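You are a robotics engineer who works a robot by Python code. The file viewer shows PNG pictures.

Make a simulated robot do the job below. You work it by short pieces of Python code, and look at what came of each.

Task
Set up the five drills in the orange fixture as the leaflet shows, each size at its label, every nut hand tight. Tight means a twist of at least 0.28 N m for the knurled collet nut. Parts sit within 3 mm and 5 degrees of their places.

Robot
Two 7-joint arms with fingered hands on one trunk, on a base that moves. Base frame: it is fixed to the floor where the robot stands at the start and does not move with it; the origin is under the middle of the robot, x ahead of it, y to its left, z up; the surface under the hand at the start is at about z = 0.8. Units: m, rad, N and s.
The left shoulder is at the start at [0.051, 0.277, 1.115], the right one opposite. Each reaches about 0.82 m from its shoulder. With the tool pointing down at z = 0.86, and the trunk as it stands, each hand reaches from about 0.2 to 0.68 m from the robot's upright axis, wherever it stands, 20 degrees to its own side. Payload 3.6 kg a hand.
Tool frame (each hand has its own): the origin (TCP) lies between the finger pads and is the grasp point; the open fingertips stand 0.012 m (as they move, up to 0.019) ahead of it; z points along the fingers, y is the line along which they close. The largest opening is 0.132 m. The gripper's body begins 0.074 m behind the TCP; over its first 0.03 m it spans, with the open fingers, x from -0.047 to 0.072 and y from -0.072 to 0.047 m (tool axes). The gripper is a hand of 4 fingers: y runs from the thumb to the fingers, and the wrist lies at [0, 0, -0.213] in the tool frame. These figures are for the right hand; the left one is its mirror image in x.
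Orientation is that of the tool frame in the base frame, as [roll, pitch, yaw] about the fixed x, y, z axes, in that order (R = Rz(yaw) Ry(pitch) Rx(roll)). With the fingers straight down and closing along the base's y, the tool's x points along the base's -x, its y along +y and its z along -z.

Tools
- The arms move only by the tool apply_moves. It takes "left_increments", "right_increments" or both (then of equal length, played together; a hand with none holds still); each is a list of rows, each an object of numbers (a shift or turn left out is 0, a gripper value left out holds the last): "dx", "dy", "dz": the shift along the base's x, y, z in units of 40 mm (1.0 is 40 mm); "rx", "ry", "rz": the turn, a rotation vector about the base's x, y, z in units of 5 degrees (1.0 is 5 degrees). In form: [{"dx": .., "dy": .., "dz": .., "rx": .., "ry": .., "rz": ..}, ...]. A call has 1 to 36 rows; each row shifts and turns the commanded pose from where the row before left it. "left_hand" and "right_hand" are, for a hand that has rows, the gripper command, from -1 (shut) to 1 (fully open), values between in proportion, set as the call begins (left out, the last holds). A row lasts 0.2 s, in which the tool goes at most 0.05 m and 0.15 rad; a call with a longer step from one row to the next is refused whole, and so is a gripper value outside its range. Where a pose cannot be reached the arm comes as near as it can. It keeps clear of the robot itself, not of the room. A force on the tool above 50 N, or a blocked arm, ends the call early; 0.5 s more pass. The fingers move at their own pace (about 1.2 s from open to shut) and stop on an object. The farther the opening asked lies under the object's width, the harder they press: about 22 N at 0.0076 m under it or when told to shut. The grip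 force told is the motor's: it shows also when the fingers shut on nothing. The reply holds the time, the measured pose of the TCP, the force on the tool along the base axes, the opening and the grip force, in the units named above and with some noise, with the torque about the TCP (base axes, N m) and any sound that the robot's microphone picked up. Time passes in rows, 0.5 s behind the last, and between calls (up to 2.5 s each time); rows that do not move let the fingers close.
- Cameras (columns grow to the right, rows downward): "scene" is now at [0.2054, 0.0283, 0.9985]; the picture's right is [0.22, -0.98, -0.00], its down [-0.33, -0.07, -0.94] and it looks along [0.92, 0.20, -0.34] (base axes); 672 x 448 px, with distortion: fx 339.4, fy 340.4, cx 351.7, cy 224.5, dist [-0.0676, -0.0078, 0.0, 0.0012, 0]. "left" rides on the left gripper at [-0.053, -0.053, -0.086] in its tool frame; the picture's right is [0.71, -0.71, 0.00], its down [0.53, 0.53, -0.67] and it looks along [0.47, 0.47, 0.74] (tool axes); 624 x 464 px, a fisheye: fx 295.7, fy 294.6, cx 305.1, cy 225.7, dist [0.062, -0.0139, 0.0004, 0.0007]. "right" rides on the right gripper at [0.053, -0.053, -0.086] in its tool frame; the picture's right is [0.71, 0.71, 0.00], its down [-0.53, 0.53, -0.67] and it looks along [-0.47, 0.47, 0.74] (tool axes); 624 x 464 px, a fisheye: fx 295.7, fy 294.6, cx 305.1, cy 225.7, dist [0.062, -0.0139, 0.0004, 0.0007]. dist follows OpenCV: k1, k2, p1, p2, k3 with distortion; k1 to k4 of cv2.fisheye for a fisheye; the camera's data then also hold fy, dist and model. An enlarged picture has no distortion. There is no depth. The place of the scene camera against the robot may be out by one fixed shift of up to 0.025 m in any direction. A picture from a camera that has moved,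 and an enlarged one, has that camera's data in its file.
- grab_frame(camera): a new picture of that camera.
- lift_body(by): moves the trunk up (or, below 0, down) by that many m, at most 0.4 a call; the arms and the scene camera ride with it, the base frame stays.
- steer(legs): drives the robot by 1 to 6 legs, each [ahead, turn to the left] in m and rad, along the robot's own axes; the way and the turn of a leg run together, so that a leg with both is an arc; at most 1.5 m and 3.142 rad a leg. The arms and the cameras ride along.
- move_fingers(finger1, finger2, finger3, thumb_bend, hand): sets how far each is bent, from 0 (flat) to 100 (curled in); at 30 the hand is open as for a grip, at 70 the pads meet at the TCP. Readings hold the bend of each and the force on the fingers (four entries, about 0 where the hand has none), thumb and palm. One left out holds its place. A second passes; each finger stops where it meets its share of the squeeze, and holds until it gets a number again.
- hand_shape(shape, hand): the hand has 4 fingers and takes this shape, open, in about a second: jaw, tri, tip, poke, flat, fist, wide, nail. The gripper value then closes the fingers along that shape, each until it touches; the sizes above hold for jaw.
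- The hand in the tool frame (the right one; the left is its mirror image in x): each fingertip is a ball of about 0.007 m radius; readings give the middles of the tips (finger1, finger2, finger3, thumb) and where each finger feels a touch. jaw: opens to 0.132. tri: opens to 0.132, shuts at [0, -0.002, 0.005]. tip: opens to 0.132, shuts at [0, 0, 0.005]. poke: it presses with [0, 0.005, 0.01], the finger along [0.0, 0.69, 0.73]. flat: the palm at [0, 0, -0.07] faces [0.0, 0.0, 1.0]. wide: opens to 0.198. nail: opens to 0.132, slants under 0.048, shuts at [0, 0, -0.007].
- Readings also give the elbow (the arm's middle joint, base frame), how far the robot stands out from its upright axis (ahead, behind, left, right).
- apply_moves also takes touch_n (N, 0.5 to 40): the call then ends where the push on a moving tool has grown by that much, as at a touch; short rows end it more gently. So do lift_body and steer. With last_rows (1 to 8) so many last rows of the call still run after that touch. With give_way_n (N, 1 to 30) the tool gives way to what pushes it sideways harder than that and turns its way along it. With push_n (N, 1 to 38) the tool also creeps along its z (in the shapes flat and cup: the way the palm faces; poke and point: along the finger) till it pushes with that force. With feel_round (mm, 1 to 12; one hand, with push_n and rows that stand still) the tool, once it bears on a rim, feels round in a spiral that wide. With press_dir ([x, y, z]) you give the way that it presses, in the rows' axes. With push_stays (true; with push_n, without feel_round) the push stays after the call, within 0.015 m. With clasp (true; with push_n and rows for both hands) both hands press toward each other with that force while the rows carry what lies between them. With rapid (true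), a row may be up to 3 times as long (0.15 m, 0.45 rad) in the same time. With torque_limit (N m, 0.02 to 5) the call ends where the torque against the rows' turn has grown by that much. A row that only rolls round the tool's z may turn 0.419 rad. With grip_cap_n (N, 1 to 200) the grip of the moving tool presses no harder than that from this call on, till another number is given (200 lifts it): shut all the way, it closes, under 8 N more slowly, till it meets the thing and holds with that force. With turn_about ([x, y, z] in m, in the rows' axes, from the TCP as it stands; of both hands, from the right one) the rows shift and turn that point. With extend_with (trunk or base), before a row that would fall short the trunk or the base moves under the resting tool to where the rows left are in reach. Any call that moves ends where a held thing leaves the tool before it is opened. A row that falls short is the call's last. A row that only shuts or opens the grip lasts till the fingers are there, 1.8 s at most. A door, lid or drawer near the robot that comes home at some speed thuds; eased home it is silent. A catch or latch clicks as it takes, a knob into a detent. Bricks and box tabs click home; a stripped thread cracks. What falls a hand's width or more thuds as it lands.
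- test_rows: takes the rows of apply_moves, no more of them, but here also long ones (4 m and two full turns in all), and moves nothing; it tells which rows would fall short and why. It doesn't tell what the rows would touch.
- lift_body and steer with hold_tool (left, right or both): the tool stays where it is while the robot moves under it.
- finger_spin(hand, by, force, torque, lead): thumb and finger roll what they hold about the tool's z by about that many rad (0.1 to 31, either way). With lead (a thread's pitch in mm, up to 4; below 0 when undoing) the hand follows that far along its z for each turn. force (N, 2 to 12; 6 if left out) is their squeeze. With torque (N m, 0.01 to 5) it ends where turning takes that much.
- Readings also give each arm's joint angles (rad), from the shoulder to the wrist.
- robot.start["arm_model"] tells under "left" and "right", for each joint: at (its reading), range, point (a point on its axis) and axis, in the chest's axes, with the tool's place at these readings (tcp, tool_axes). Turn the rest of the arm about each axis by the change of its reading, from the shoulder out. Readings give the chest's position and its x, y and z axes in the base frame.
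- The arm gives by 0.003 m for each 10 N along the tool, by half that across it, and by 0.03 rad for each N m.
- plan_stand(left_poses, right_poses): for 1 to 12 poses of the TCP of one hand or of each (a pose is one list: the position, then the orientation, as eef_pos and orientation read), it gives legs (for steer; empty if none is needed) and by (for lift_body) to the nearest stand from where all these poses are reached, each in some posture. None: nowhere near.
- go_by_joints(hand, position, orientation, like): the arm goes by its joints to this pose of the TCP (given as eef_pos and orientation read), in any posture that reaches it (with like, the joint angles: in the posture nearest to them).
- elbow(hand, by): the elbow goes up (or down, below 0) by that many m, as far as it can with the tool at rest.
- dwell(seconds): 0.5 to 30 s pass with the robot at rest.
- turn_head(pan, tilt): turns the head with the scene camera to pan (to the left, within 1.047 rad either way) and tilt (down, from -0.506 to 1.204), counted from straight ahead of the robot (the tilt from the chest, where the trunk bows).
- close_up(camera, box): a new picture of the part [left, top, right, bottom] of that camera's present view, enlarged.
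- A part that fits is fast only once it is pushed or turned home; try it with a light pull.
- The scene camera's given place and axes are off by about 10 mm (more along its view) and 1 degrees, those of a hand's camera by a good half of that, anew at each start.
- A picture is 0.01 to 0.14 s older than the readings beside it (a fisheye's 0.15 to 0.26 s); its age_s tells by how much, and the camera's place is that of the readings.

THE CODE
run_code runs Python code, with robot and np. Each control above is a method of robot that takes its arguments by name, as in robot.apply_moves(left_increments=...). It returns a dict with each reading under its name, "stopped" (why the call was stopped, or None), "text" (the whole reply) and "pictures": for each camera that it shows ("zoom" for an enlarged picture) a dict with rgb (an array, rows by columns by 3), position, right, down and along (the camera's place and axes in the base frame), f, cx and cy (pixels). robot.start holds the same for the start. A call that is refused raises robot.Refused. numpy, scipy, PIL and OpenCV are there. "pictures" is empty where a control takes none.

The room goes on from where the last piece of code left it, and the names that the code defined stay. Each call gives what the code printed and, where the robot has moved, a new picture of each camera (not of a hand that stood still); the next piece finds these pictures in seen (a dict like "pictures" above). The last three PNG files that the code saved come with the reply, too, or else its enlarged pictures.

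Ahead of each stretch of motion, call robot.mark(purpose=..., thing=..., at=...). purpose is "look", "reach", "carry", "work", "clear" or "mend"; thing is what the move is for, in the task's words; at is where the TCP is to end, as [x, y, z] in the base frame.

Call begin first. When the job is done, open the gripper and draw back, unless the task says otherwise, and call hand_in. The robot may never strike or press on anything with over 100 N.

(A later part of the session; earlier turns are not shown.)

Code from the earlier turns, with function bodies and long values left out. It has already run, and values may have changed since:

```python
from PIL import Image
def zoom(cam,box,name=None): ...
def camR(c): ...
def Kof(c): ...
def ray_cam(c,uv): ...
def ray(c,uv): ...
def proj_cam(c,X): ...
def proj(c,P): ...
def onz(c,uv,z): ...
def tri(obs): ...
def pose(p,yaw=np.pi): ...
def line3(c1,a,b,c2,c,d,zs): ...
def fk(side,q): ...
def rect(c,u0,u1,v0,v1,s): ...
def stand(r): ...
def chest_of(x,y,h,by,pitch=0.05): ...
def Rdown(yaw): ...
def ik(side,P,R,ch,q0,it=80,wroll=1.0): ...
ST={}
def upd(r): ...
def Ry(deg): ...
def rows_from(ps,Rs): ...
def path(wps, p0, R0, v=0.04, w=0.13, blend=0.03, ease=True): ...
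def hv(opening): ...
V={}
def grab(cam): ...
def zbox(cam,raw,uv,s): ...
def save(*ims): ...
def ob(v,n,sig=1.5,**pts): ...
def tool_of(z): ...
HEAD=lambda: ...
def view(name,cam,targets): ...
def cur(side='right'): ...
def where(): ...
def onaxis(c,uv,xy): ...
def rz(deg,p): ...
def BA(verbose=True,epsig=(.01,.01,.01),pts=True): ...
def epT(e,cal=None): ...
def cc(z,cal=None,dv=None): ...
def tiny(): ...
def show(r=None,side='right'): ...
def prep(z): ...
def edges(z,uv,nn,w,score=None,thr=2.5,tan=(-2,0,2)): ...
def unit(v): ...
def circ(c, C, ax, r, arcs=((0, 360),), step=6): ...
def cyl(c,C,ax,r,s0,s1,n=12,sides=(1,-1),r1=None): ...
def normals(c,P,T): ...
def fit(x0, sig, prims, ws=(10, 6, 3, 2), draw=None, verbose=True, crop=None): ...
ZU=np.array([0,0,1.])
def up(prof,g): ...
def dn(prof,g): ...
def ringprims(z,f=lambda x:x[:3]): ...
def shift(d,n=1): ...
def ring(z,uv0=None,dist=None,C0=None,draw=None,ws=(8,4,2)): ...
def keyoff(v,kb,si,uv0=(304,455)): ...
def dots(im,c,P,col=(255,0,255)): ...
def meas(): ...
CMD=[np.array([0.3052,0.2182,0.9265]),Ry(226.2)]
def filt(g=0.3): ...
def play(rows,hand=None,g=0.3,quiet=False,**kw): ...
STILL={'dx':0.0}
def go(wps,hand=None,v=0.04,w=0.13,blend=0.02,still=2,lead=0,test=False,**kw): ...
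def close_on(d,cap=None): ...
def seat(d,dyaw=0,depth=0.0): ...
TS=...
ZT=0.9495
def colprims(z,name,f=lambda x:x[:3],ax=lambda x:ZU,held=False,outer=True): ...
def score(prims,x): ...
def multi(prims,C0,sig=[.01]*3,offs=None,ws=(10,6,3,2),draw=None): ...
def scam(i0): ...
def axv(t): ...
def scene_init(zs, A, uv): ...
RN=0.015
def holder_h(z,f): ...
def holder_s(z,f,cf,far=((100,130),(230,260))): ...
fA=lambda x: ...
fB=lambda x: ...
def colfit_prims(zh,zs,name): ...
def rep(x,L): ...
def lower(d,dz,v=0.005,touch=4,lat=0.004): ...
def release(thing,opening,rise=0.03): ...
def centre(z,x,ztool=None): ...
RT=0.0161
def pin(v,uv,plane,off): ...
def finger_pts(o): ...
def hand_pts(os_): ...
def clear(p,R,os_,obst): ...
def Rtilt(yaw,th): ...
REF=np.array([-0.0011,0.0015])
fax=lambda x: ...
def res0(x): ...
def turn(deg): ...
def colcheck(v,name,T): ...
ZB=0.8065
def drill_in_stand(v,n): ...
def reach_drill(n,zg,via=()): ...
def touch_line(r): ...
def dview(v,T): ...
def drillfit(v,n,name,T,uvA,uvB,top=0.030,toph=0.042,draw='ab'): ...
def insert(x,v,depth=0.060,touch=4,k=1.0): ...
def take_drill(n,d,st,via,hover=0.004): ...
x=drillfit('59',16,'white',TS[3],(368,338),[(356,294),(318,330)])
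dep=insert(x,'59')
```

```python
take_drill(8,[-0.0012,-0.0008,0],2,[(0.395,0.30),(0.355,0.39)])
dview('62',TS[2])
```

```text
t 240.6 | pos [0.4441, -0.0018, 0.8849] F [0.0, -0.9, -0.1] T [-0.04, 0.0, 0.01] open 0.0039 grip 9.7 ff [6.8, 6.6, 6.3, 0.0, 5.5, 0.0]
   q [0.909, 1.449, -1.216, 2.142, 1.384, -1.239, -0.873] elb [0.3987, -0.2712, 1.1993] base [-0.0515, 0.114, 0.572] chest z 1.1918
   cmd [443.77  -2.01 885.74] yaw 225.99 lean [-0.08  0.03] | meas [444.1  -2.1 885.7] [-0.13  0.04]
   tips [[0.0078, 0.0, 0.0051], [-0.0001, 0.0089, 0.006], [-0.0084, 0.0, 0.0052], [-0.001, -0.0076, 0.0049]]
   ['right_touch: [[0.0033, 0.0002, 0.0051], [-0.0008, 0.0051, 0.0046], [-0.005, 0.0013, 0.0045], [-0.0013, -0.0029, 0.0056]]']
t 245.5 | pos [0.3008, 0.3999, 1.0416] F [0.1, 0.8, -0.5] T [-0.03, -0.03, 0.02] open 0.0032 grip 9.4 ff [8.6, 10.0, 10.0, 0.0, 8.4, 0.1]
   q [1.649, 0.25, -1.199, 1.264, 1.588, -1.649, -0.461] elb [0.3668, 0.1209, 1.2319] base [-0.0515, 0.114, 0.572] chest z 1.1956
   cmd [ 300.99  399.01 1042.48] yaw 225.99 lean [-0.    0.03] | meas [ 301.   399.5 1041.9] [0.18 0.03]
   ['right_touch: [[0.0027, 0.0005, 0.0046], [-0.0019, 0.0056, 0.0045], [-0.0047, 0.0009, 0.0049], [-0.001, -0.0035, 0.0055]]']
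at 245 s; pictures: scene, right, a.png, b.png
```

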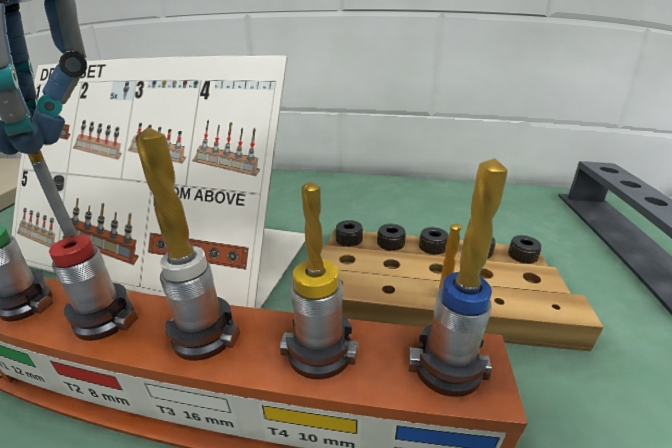

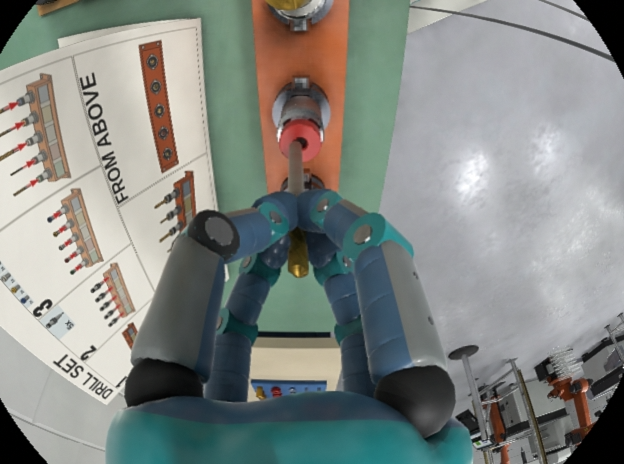

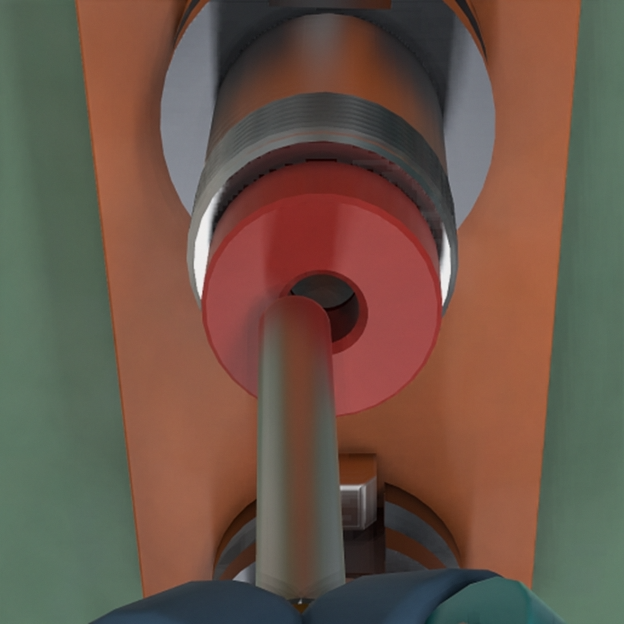

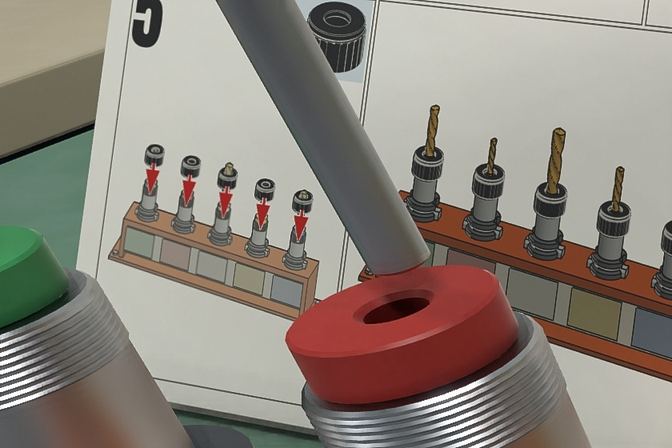

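```python
x=drillfit('62',8,'red',TS[2],(395,307),[(400,263),(295,328)])
```

```text
fit: n 68 of 76 med 0.22 inl 1.0
   fit: n 266 of 277 med 0.19 inl 0.94
A [300.8646 402.6029 957.8227] B [303.726  400.8544 964.5081] tilt [-2.4196  0.6239] (init [-2.0954  0.74  ] ) need [-2.8614  1.7486 -6.6854] cam [-3.4602 -4.2253  0.4345  0.0696  0.0847 -0.0042]
at 245 s; pictures: a.png, b.png
```

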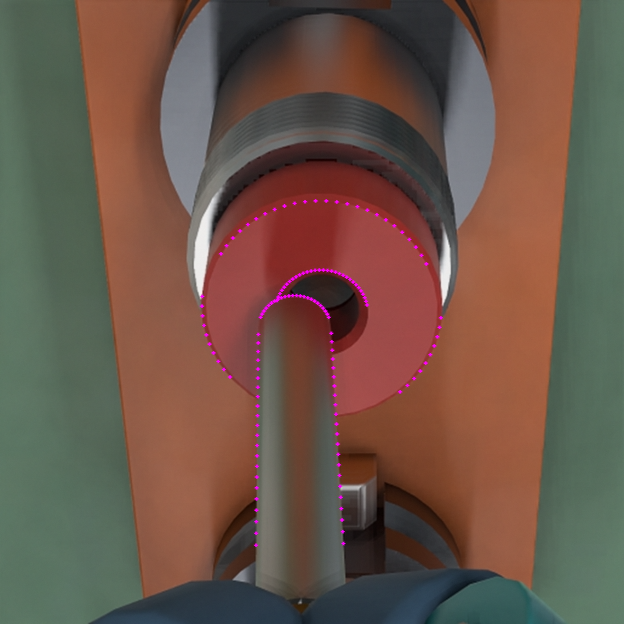

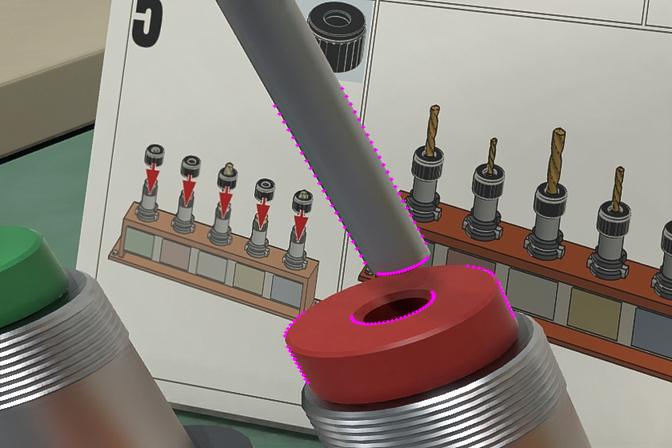

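```python
dep=insert(x,'62')
if dep>0.048:
    release('8 mm drill',0.040,rise=0.045); p=CMD[0].copy()
    r=reach_drill(12,0.893,via=[((p[0]+0.07,p[1]-0.015,1.032),Ry(226)),((0.405,0.29,1.02),None)])
    d=drill_in_stand('63',12)
else:
    dview('62b',TS[2])
```

```text
t 249.5 | pos [0.3012, 0.3996, 0.9822] F [0.4, 0.1, -0.4] T [0.01, -0.02, 0.01] open 0.0027 grip 11.5 ff [10.1, 12.0, 11.6, 0.0, 8.8, 0.0]
   q [1.538, 0.229, -1.234, 1.26, 1.529, -1.566, -0.483] elb [0.3709, 0.1117, 1.1951] base [-0.0515, 0.114, 0.572] chest z 1.1956
   >> ["stopped in row 17 (right hand): the force on the tool changed by as much as was asked; the commanded pose now lies on the row's line, as far along as the tool got"]
   cmd [301.01 399.67 983.83] yaw 226.01 lean [-2.42  0.62] | meas [300.2 399.1 983.8] [-2.42  0.57]
   inserted about 52.0 mm
   ['right_touch: [[0.0026, 0.0007, 0.0051], [-0.0004, 0.0042, 0.0048], [-0.0046, 0.0023, 0.0035], [0.0001, -0.0032, 0.005]]']
t 256.0 | pos [0.4421, 0.1197, 0.8915] F [-0.1, -0.1, -0.1] T [-0.02, 0.0, 0.02] open 0.0405 grip 0.1 ff [0.1, 0.1, 0.1, 0.0, 0.0, 0.0]
   q [1.073, 1.077, -1.227, 1.939, 1.368, -1.403, -0.719] elb [0.4389, -0.165, 1.1604] base [-0.0515, 0.114, 0.572] chest z 1.196
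   cmd [443.21 118.79 892.78] yaw 226.0 lean [-0.05  0.  ] | meas [442.5 119.  892.3] [-0.16  0.01]
   fit: n 49 of 49 med 0.18 inl 0.96
hole [443.5036 118.1171 836.499 ] lean [0.0396 0.0043]
corr [ 0.9327 -1.9915 -0.0015]
at 256 s; pictures: scene, right, a.png, b.png
```

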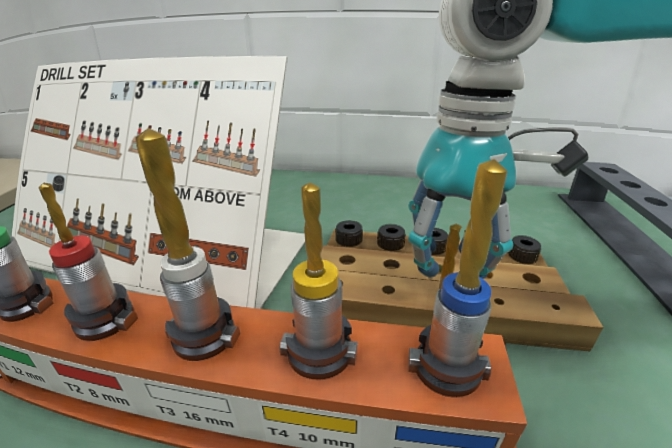

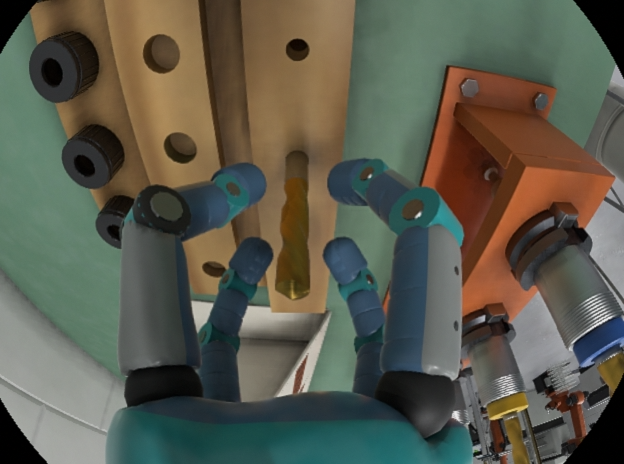

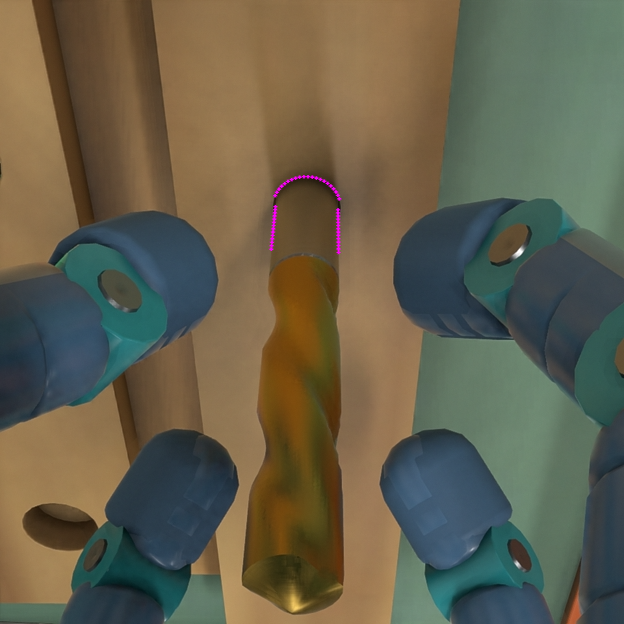

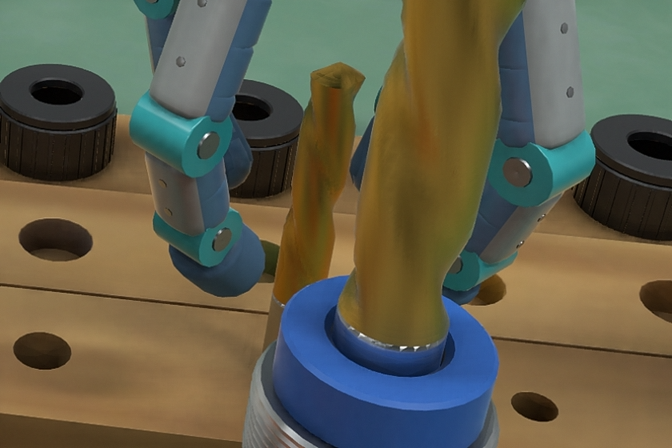

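```python
r=close_on([0.0009,-0.0014,0],cap=14)
if ST['right_grip_force']<8: r=play([STILL],hand=-1)
touch_line(r); assert ST['right_grip_force']>8
p=CMD[0].copy(); LG=p[2]-ZB; T=TS[1]+[0,-0.0005]
robot.mark(purpose='carry',thing='12 mm drill to T1',at=[T[0],T[1],0.9595+LG-0.053])
go([((p[0],p[1],0.94+LG),None),((0.425,0.19,0.972+LG),Ry(208))],v=0.032,blend=0.008,still=0,quiet=True)
turn(17)
upd(robot.turn_head(pan=-0.50,tilt=0.45))
r=go([((0.365,0.465,0.972+LG),Ry(226)),((T[0],T[1],0.973+LG),None),((T[0],T[1],0.9635+LG),None)],v=0.032,blend=0.008)
dview('64',TS[1])
```

```text
t 257.9 | pos [0.4436, 0.1181, 0.8912] F [0.3, 0.2, 0.7] T [0.0, 0.0, -0.05] open 0.0049 grip 10.3 ff [8.4, 10.7, 10.3, 0.1, 11.7, 0.1]
   q [1.072, 1.082, -1.225, 1.939, 1.368, -1.403, -0.723] elb [0.4389, -0.1669, 1.159] base [-0.0515, 0.114, 0.572] chest z 1.196
   cmd [444.09 117.44 892.7 ] yaw 225.99 lean [-0.08 -0.  ] | meas [444.1 117.5 892.5] [-0.17 -0.02]
   tips [[0.0092, -0.0001, 0.0051], [0.0002, 0.0105, 0.0051], [-0.0111, -0.0006, 0.006], [-0.0001, -0.0098, 0.0054]]
   ['right_touch: [[0.0047, -0.0001, 0.0049], [-0.0011, 0.0058, 0.0056], [-0.0069, -0.0021, 0.0063], [-0.0017, -0.0053, 0.006]]']
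t 262.2 | pos [0.394, 0.3155, 1.0557] F [0.3, -0.6, -1.4] T [-0.04, -0.01, -0.01] open 0.0051 grip 13.8 ff [10.9, 13.3, 13.9, 0.0, 14.8, 0.1]
   q [1.417, 0.963, -1.098, 1.857, 1.656, -1.684, -0.297] elb [0.5023, 0.0481, 1.2338] base [-0.0377, 0.1066, 0.865] chest z 1.1959
   now [ 394.7578  315.1661 1056.5484]
t 265.9 | pos [0.2979, 0.488, 1.0496] F [0.3, 0.7, -1.5] T [0.03, -0.04, 0.02] open 0.0057 grip 14.0 ff [10.3, 13.8, 14.8, 0.0, 15.8, 0.0]
   q [1.627, 0.344, -1.187, 1.14, 1.583, -1.667, -0.387] elb [0.3878, 0.2122, 1.2341] base [-0.0377, 0.1066, 0.865] chest z 1.1946
   cmd [ 298.33  488.95 1049.82] yaw 225.98 lean [-0.08  0.03] | meas [ 297.7  488.1 1050.1] [-0.25  0.11]
at 266 s; pictures: scene, right, left, a.png, b.png
```

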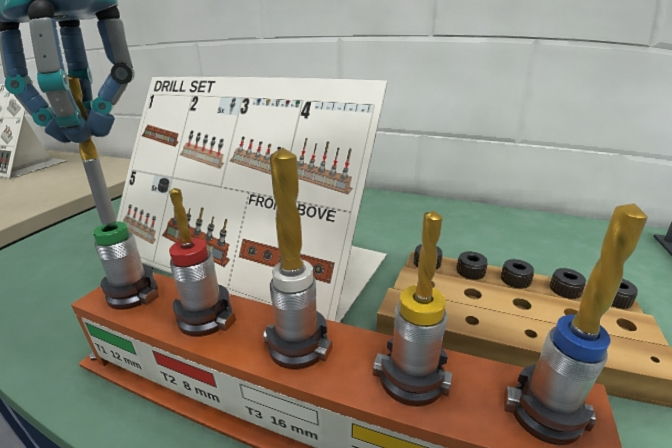

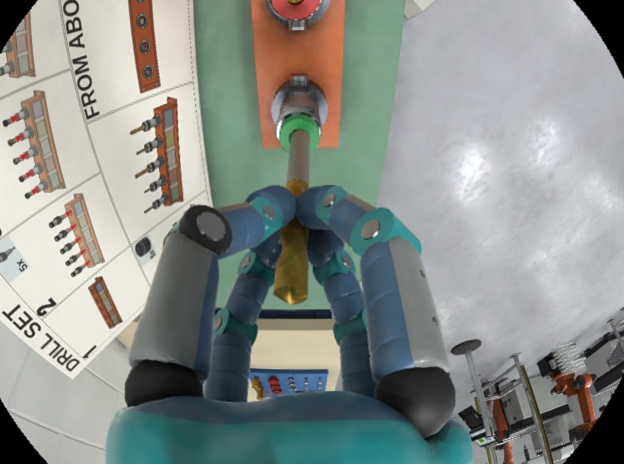

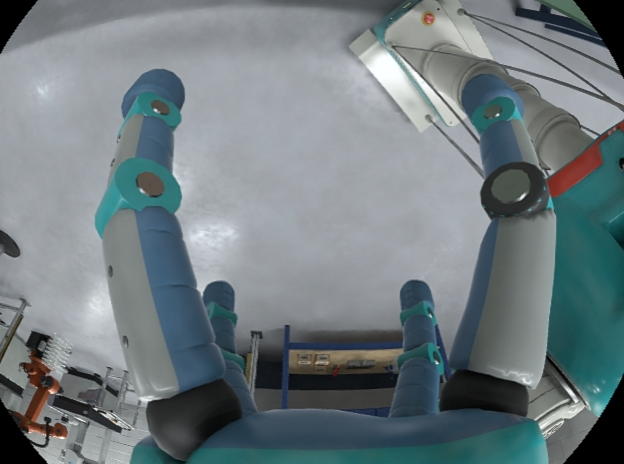

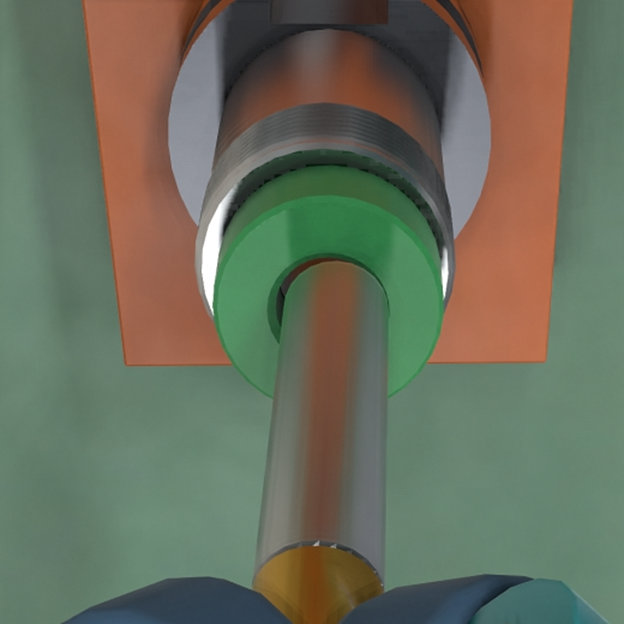

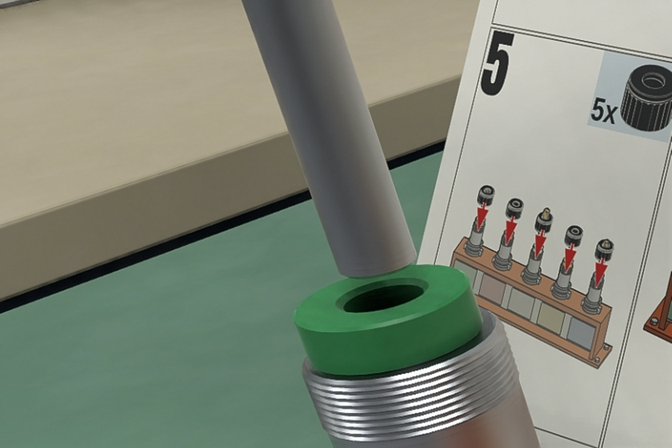

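```python
x=drillfit('64',12,'green',TS[1],(382,295),[(377,262),(335,312)])
```

```text
fit: n 66 of 76 med 0.16 inl 1.0
   fit: n 266 of 277 med 0.15 inl 0.96
A [297.5495 491.8782 958.0803] B [296.5244 487.9952 965.2417] tilt [1.079  1.9389] (init [0.9014 1.2133] ) need [ 1.0251  3.883  -7.1614] cam [ -9.7021  -9.8481  -0.6126  -0.0765 -13.0934   0.0046]
at 266 s; pictures: a.png, b.png
```

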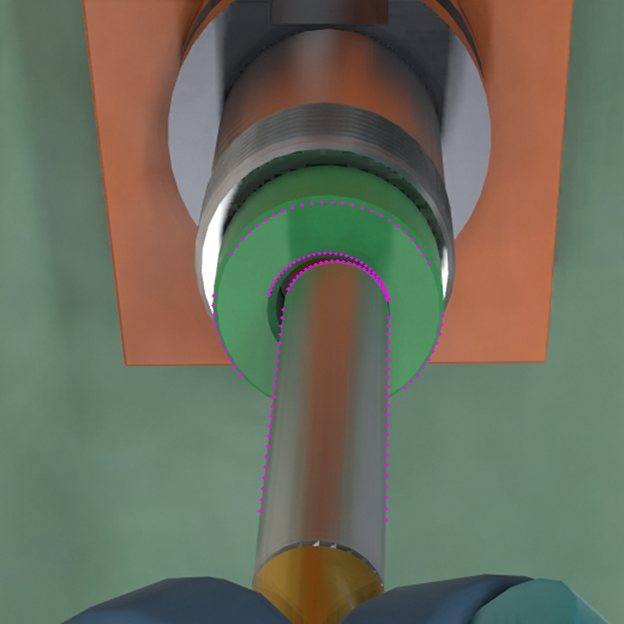

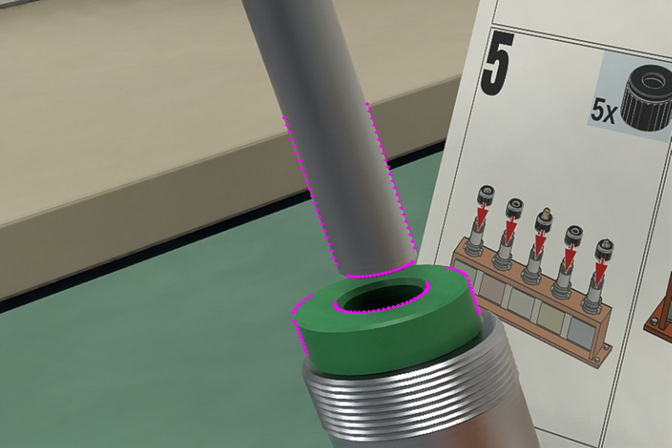

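```python
dep=insert(x,'64')
NUT={1:(0.5868,0.2485),2:(0.5875,0.1835),3:(0.5885,0.119),4:(0.5885,0.053),5:(0.5893,-0.012)}; ZN=0.831
if dep>0.048:
    release('12 mm drill',0.044,rise=0.055); p=CMD[0].copy(); g=NUT[1]
    robot.mark(purpose='reach',thing='nut for T1',at=[g[0],g[1],0.831])
    r=go([((p[0]+0.075,p[1]-0.02,1.047),Ry(226)),((0.415,0.28,1.0),None),((0.49,0.23,0.94),None),((g[0],g[1]-0.003,0.885),None),((g[0],g[1],0.852),None)],v=0.035,blend=0.012,hand=hv(0.062))
    view('R65','right',{'c':((*g,ZN),120),'n2':((*NUT[2],ZN),120)}); view('S65','scene',{'c':((*g,0.84),70),'row':((0.30,0.35,0.99),220)})
    save(V['R65']['c'],V['R65']['n2'],V['S65']['c'])
else:
    dview('64b',TS[1])
```

```text
t 269.8 | pos [0.2985, 0.4904, 0.9897] F [0.1, 0.6, 0.0] T [0.02, -0.02, 0.02] open 0.0056 grip 14.0 ff [10.2, 13.9, 15.3, 0.0, 15.8, 0.0]
   q [1.527, 0.333, -1.23, 1.194, 1.485, -1.566, -0.356] elb [0.3912, 0.21, 1.2016] base [-0.0377, 0.1066, 0.865] chest z 1.1945
   >> ["stopped in row 17 (right hand): the force on the tool changed by as much as was asked; the commanded pose now lies on the row's line, as far along as the tool got"]
   cmd [297.7  489.97 990.28] yaw 225.92 lean [0.96 1.92] | meas [297.5 489.9 990.3] [0.87 1.82]
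   inserted about 52.3 mm
   ['right_touch: [[0.0047, 0.0006, 0.0051], [-0.0017, 0.0063, 0.006], [-0.0068, -0.0012, 0.0054], [0.001, -0.0062, 0.0053]]']
t 276.6 | pos [0.587, 0.2494, 0.8497] F [-0.4, 0.4, -0.5] T [0.01, -0.03, -0.04] open 0.0619 grip 0.1 ff [0.0, 0.1, 0.0, 0.0, 0.1, 0.0]
   q [1.014, 1.037, -1.185, 1.356, 1.433, -1.307, -0.99] elb [0.5071, -0.0156, 1.145] base [-0.0377, 0.1066, 0.865] chest z 1.1973
   cmd [586.88 248.59 851.75] yaw 225.95 lean [-0.01  0.04] | meas [587.1 248.8 851.2] [-0.03  0.14]
at 277 s; pictures: scene, right, a.png, b.png, c.png
```

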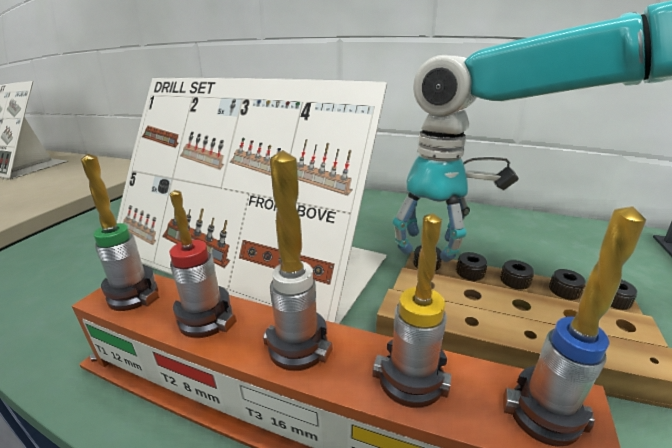

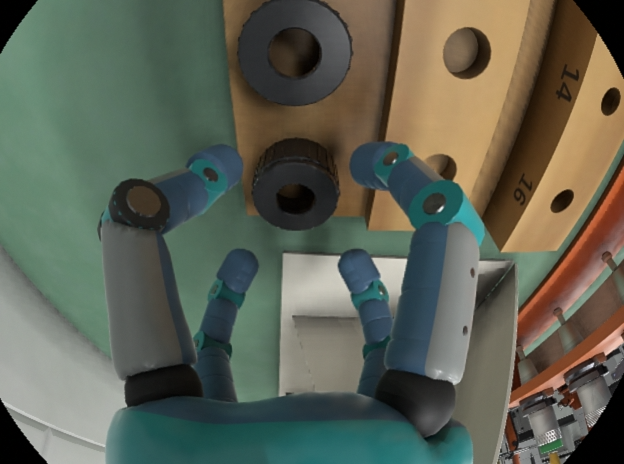

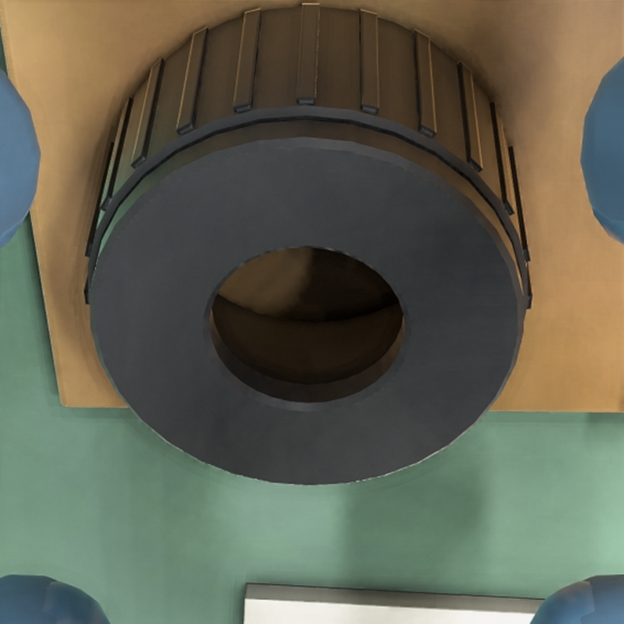

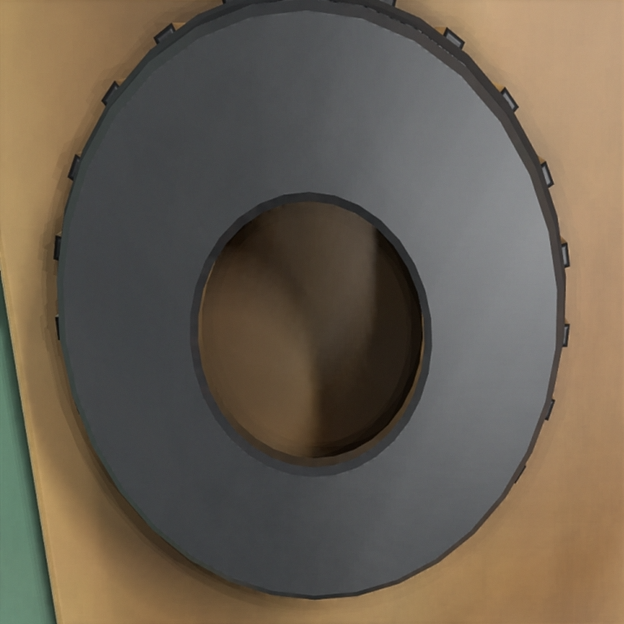

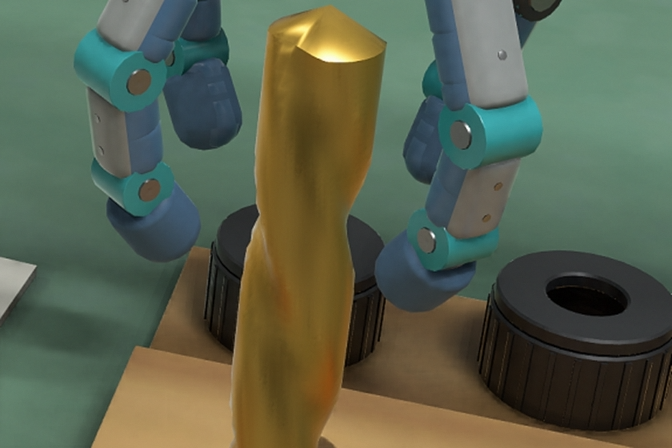

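```python
z=V['R65']['c']; c=cc(z); p,R=tool_of(z)
C0=onz(c,(307,325),ZN)
x=fit([*C0,0.0198,0.0094,0.0206],[.01,.01,1e-6,.002,.002,.002],[(z,lambda x,c:circ(c,x[:3],ZU,x[3],arcs=((135,226),),step=4)),(z,lambda x,c:circ(c,x[:3],ZU,x[4],arcs=((-45,46),(100,261)),step=5)),(z,lambda x,c:circ(c,x[:3],ZU,x[3],arcs=((-30,31),),step=4))],ws=(12,8,4,2),draw='a')
print(x*1000,'rel',(x[:3]-p)*1000); C=x[:3]
def depth_at(c,uv,C,r,side):
    # z of the point on the near(+1)/far(-1) side at radius r seen at pixel uv
    e=unit(np.r_[c['position'][:2]-C[:2],0]); return (onaxis(c,uv,(C+side*e*r)[:2])[0]-C[2])*1000
print('widths',np.linalg.norm(np.diff(onz(c,[(90,318),(524,318)],ZN-0.0007),axis=0)),np.linalg.norm(np.diff(onz(c,[(211,322),(403,322)],ZN-0.0005),axis=0)))
print('lid underside',depth_at(c,(307,383),C,0.009,-1),'chamfer',depth_at(c,(307,402),C,0.009,-1))
print('step',depth_at(c,(308,119),C,0.0203,1),depth_at(c,(308,106),C,0.021,1),'bottom',depth_at(c,(308,5),C,0.0212,1),'inner bottom',depth_at(c,(307,321),C,0.0165,-1))
zs=V['S65']['row']; 
for st,n in ((1,12),(2,8),(3,16)): pass
c=cc(V['S65']['raw'])
for st,uv,uc in ((1,(86,155),(112,233)),(2,(175,190),(188,250)),(3,(283,150),(292,275)),(4,(432,215),(423,302)),(5,(633,205),(584,335))):
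    print(st,'tip above collet top',round((onaxis(c,uv,TS[st])[0]-onaxis(c,uc,TS[st])[0])*1000,1))
```

```text
fit: n 91 of 91 med 0.25 inl 0.95
[587.8574 249.2907 831.      19.9923   9.0268  20.6   ] rel [  0.7222   1.0775 -20.6588]
widths 0.04039555725491995 0.017878948600669808
lid underside -2.900489561489361 chamfer 0.0017617201275577088
step -2.477784243600012 -3.429527448590153 bottom -22.217104084054974 inner bottom -22.965423304011633
1 tip above collet top 68.0
2 tip above collet top 47.4
3 tip above collet top 82.9
4 tip above collet top 56.3
5 tip above collet top 77.1
at 277 s; pictures: a.png
```

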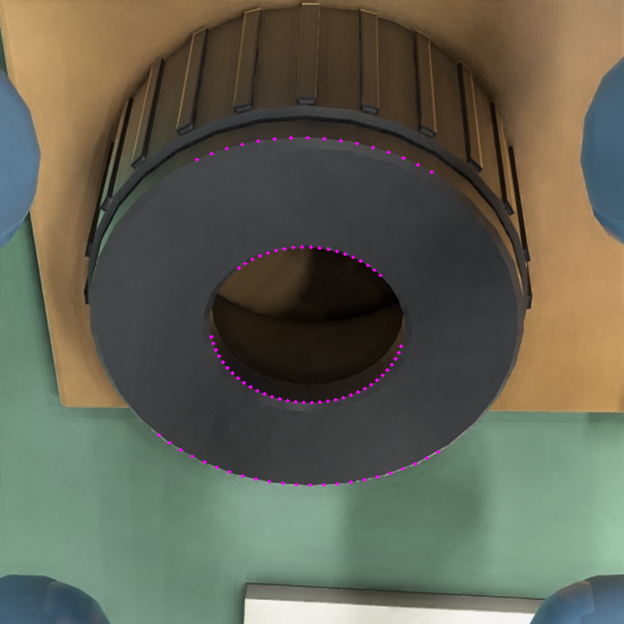

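```python
RNO,RNH=0.0200,0.00903
def nutprims(z,f=lambda x:x[:3],ax=lambda x:ZU,held=False):
    return [(z,lambda x,c:circ(c,f(x),ax(x),RNO,arcs=((158,203),) if held else ((135,226),),step=3)),(z,lambda x,c:circ(c,f(x),ax(x),RNH,arcs=((-45,46),(100,261)),step=5)),(z,lambda x,c:circ(c,f(x),ax(x),RNO,arcs=((-22,23),),step=3))]
d=centre(z,C+[0,0,0.0005],-0.0015)
r=lower(d,d[2],v=0.008,touch=5,lat=0.008)
r=play([STILL],hand=-1,grip_cap_n=16)
if ST['right_grip_force']<10: r=play([STILL],hand=-1)
touch_line(r); print(ST['right_fingertips'])
view('R66','right',{'c':((300,215),150)})
z=V['R66']['c']; p,R=tool_of(z); x=multi(nutprims(z,held=True),p+R@[*REF,-0.001],draw='a'); print('in tool',R.T@(x-p)*1000)
c=cc(V['S31']['hand']); p31,_=tool_of(V['R31']['g'])
zc=onaxis(c,(531,178),p31[:2]+[0.002,-0.085])[0]; zt=onaxis(c,(322,212),p31[:2]+[-0.02,0])[0]; print('camera low',zc-p31[2],'palm',zt-p31[2])
```

```text
corr [  1.031   -0.7556 -21.6603]
t 278.0 | pos [0.5883, 0.2487, 0.8298] F [0.1, -0.5, -0.3] T [0.03, 0.0, 0.0] open 0.0619 grip 0.1 ff [0.0, 0.0, 0.0, 0.1, 0.0, 0.0]
   q [0.986, 1.011, -1.19, 1.318, 1.414, -1.274, -1.004] elb [0.5069, -0.0154, 1.1311] base [-0.0377, 0.1066, 0.865] chest z 1.1973
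   cmd [587.98 247.66 830.13] yaw 225.93 lean [0.   0.05] | meas [588.1 247.3 830.2] [0.03 0.07]
t 280.2 | pos [0.5877, 0.2479, 0.8285] F [-0.2, -0.1, 0.6] T [0.0, 0.01, 0.02] open 0.0356 grip 11.0 ff [10.7, 10.0, 10.7, 0.0, 9.9, 0.1]
   q [0.986, 1.011, -1.19, 1.321, 1.414, -1.274, -1.002] elb [0.5069, -0.0154, 1.1311] base [-0.0377, 0.1066, 0.865] chest z 1.1973
   cmd [587.74 247.52 830.04] yaw 225.91 lean [-0.    0.06] | meas [587.2 247.2 829.8] [-0.02  0.08]
   ['right_touch: [[0.0189, -0.0002, 0.0052], [-0.0003, 0.0202, 0.0052], [-0.0216, -0.0006, 0.005], [0.0003, -0.02, 0.0052]]']
[[0.0228, 0.0008, 0.0052], [-0.0004, 0.0244, 0.005], [-0.025, -0.0002, 0.0045], [0.0006, -0.0243, 0.0054]]
   fit: n 82 of 82 med 0.27 inl 1.0
in tool [-1.7386  1.6166 -0.5984]
camera low 0.08904915654118994 palm 0.07368182739265061
at 280 s; pictures: scene, right, a.png
```

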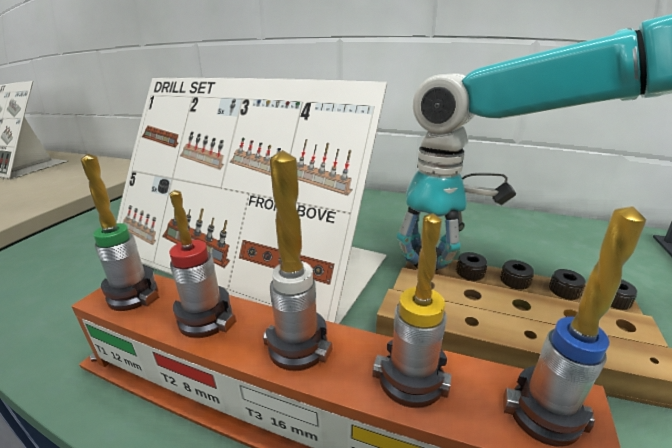

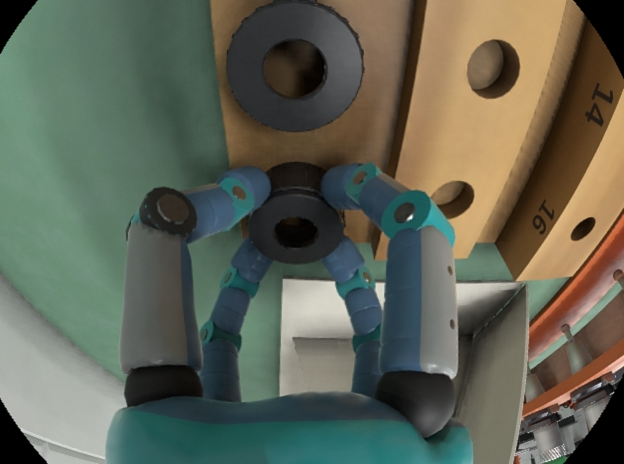

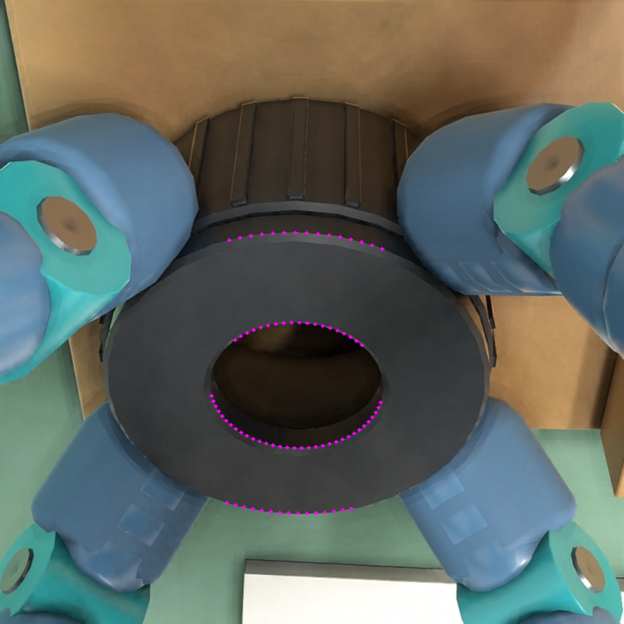

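```python
p=CMD[0].copy(); T=np.array([0.2988,0.4893])
robot.mark(purpose='carry',thing='nut to T1',at=[T[0],T[1],0.972])
wp=[((p[0],p[1]-0.002,0.87),None),((0.49,0.228,0.96),Ry(245)),((0.41,0.28,1.04),Ry(270)),((0.37,0.46,1.066),Ry(305)),((T[0],T[1],1.066),Ry(315)),((T[0],T[1],1.058),None)]
r=go(wp,v=0.035,blend=0.010,still=2)
view('R67','right',{'c':((300,200),150)}); view('S67','scene',{'c':((*T,1.035),85)})
save(V['R67']['c'],V['S67']['c'])
```

```text
t 284.4 | pos [0.2999, 0.491, 1.0582] F [0.4, 0.1, -1.0] T [-0.01, 0.07, 0.0] open 0.036 grip 15.9 ff [13.8, 14.5, 14.4, 0.0, 15.0, 0.1]
   q [1.625, 0.335, -1.159, 1.117, 1.566, -1.686, -1.958] elb [0.3839, 0.2123, 1.24] base [-0.0377, 0.1066, 0.865] chest z 1.1992
   cmd [ 299.13  489.92 1058.44] yaw 315.02 lean [-0.08  0.07] | meas [ 299.9  491.4 1059.5] [-0.27  0.24]
at 284 s; pictures: scene, right, a.png, b.png
```

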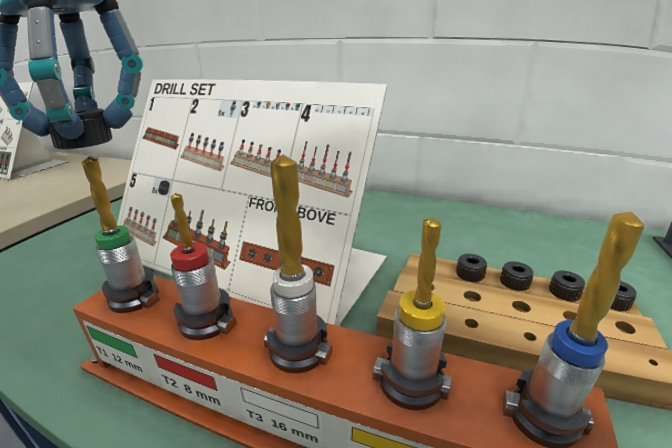

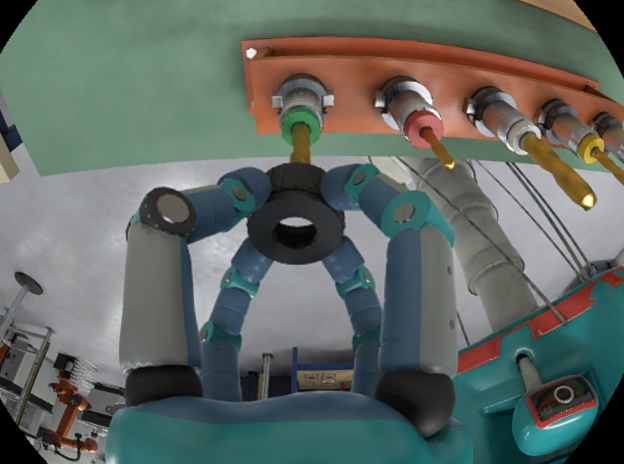

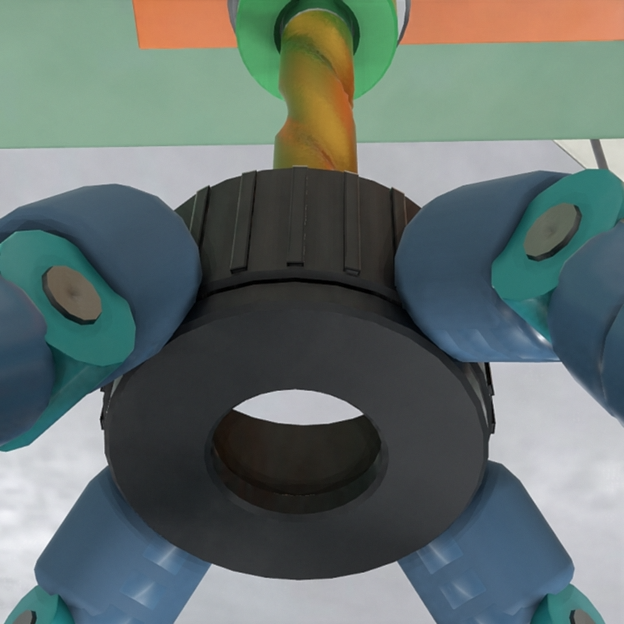

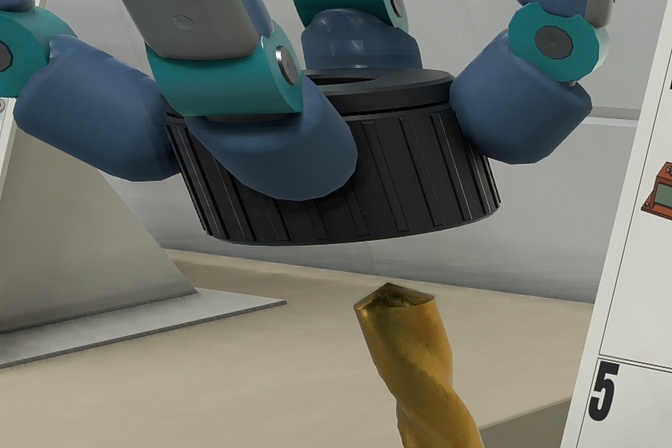

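```python
r=lower([0.0008,-0.0017],0.9855-CMD[0][2],v=0.005,touch=3,lat=0.005)
def nview(v,T):
    view('R'+v,'right',{'c':((300,185),170)}); view('S'+v,'scene',{'c':((*T,0.958),100)}); save(V['R'+v]['c'],V['S'+v]['c'])
nview('68',TS[1])
```

```text
t 288.3 | pos [0.2992, 0.4889, 0.9857] F [0.5, 0.7, -1.0] T [0.03, -0.01, 0.02] open 0.036 grip 15.7 ff [13.8, 14.6, 14.9, 0.0, 15.2, 0.0]
   q [1.504, 0.312, -1.21, 1.148, 1.48, -1.588, -1.948] elb [0.3878, 0.2108, 1.1962] base [-0.0377, 0.1066, 0.865] chest z 1.1992
   cmd [299.66 488.28 985.9 ] yaw 315.02 lean [-0.12  0.12] | meas [299.  488.4 986.8] [-0.21  0.23]
at 288 s; pictures: scene, right, a.png, b.png
```

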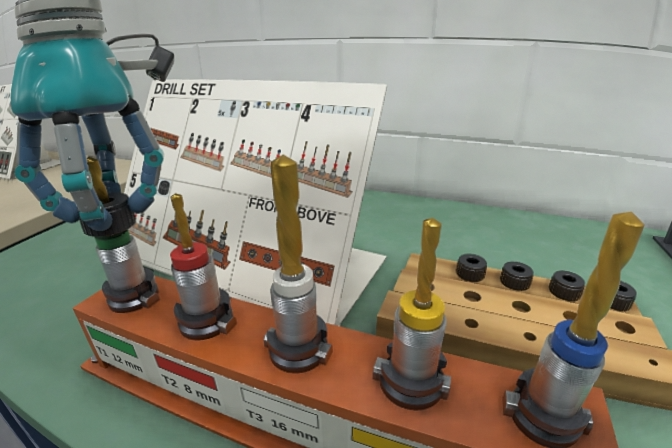

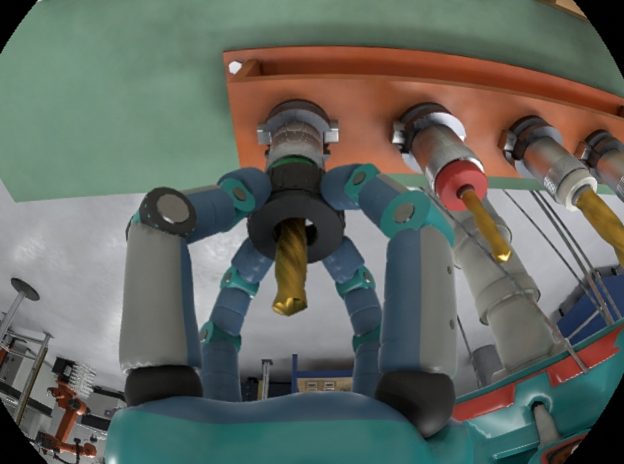

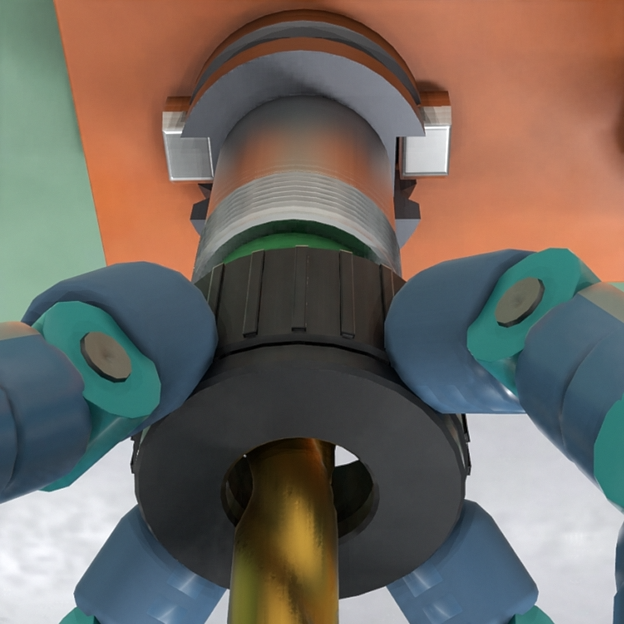

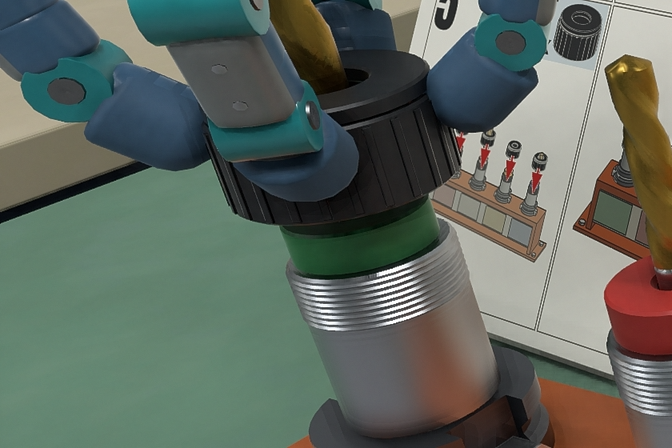

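```python
HN,RK=0.0227,0.0209
def nutfit(v,T,uvA,draw='ab'):
    zh,zs=V['R'+v]['c'],V['S'+v]['c']; cf=scam(8); fax=lambda x:axv(x[6:8]); p,R=tool_of(zh)
    B=multi(nutprims(zh,held=True)[::2]+[(zh,lambda x,c:circ(c,x[:3],ZU,RNH,arcs=((-45,46),),step=5))],p+R@NREF,sig=[.002,.002,.002],offs=((0,0),(0,8),(0,-8),(8,0),(-8,0)),ws=(6,4,2))
    PA=[(zh,lambda x,c:cyl(c,fA(x),ZU,RN,-0.015,-0.036,n=14)),(zh,lambda x,c:circ(c,fA(x)-[0,0,0.0008],ZU,RT-0.0002,arcs=((-50,51),),step=5)),(zh,lambda x,c:cyl(c,fA(x),ZU,RT,-0.007,-0.0115,n=6))]
    A=multi(PA,[*T,ZT],sig=[.003,.003,.0005],ws=(7,5,3,2),offs=((0,0),(0,8),(0,-8),(8,0),(-8,0)))
    PB=nutprims(zh,fB,fax,held=True)[::2]+[(zh,lambda x,c:circ(c,fB(x),fax(x),RNH,arcs=((-45,46),),step=5)),(zh,lambda x,c:circ(c,fB(x)-fax(x)*HN,fax(x),RK-0.0003,arcs=((-35,36),),step=4)),(zh,lambda x,c:cyl(c,fB(x),fax(x),RK,-0.004,-0.008,n=5))]
    PS=[(zs,lambda x,c:cyl(c,fA(x),ZU,RN,-0.014,-0.034,n=16),None,cf),(zs,lambda x,c:cyl(c,fA(x),ZU,RT-0.0002,-0.002,-0.011,n=8),None,cf),(zs,lambda x,c:circ(c,fA(x)-[0,0,0.0122],ZU,RT-0.0005,arcs=((-60,61),),step=8),None,cf),
        (zs,lambda x,c:cyl(c,fB(x),fax(x),RK,-0.013,-0.022,n=14),None,cf),(zs,lambda x,c:circ(c,fB(x)-fax(x)*HN,fax(x),RK-0.0003,arcs=((-80,81),),step=6),None,cf)]
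    x0=np.r_[A,B,0,0,scene_init(zs,A,uvA),0,0,0]
    x=fit(x0,np.r_[.002,.002,.0005,[.002]*3,[.01]*2,[.003]*3,[.001]*3],PA+PB+PS,ws=(10,6,3,2),draw=draw)
    bot=x[3:6]-fax(x)*HN; print('A',x[:3]*1000,'nut top',x[3:6]*1000,'in tool',R.T@(x[3:6]-p)*1000,'tilt',np.degrees(x[6:8]),'need',(x[:3]-bot)*1000); return x,x[:3]-bot
NREF=np.array([-0.0017,0.0016,-0.0006]); RN=0.01515
x,d=nutfit('68',TS[1],(370,245))
```

```text
fit: n 24 of 49 med 0.13 inl 1.0
   fit: n 61 of 61 med 0.38 inl 0.66
   fit: n 202 of 257 med 0.49 inl 0.79
A [300.1008 489.5646 953.0235] nut top [297.3226 487.8263 988.9088] in tool [-1.0194  1.1654 -1.9453] tilt [-0.0856 -0.2261] need [  2.7443   1.6487 -13.1855]
at 288 s; pictures: a.png, b.png
```

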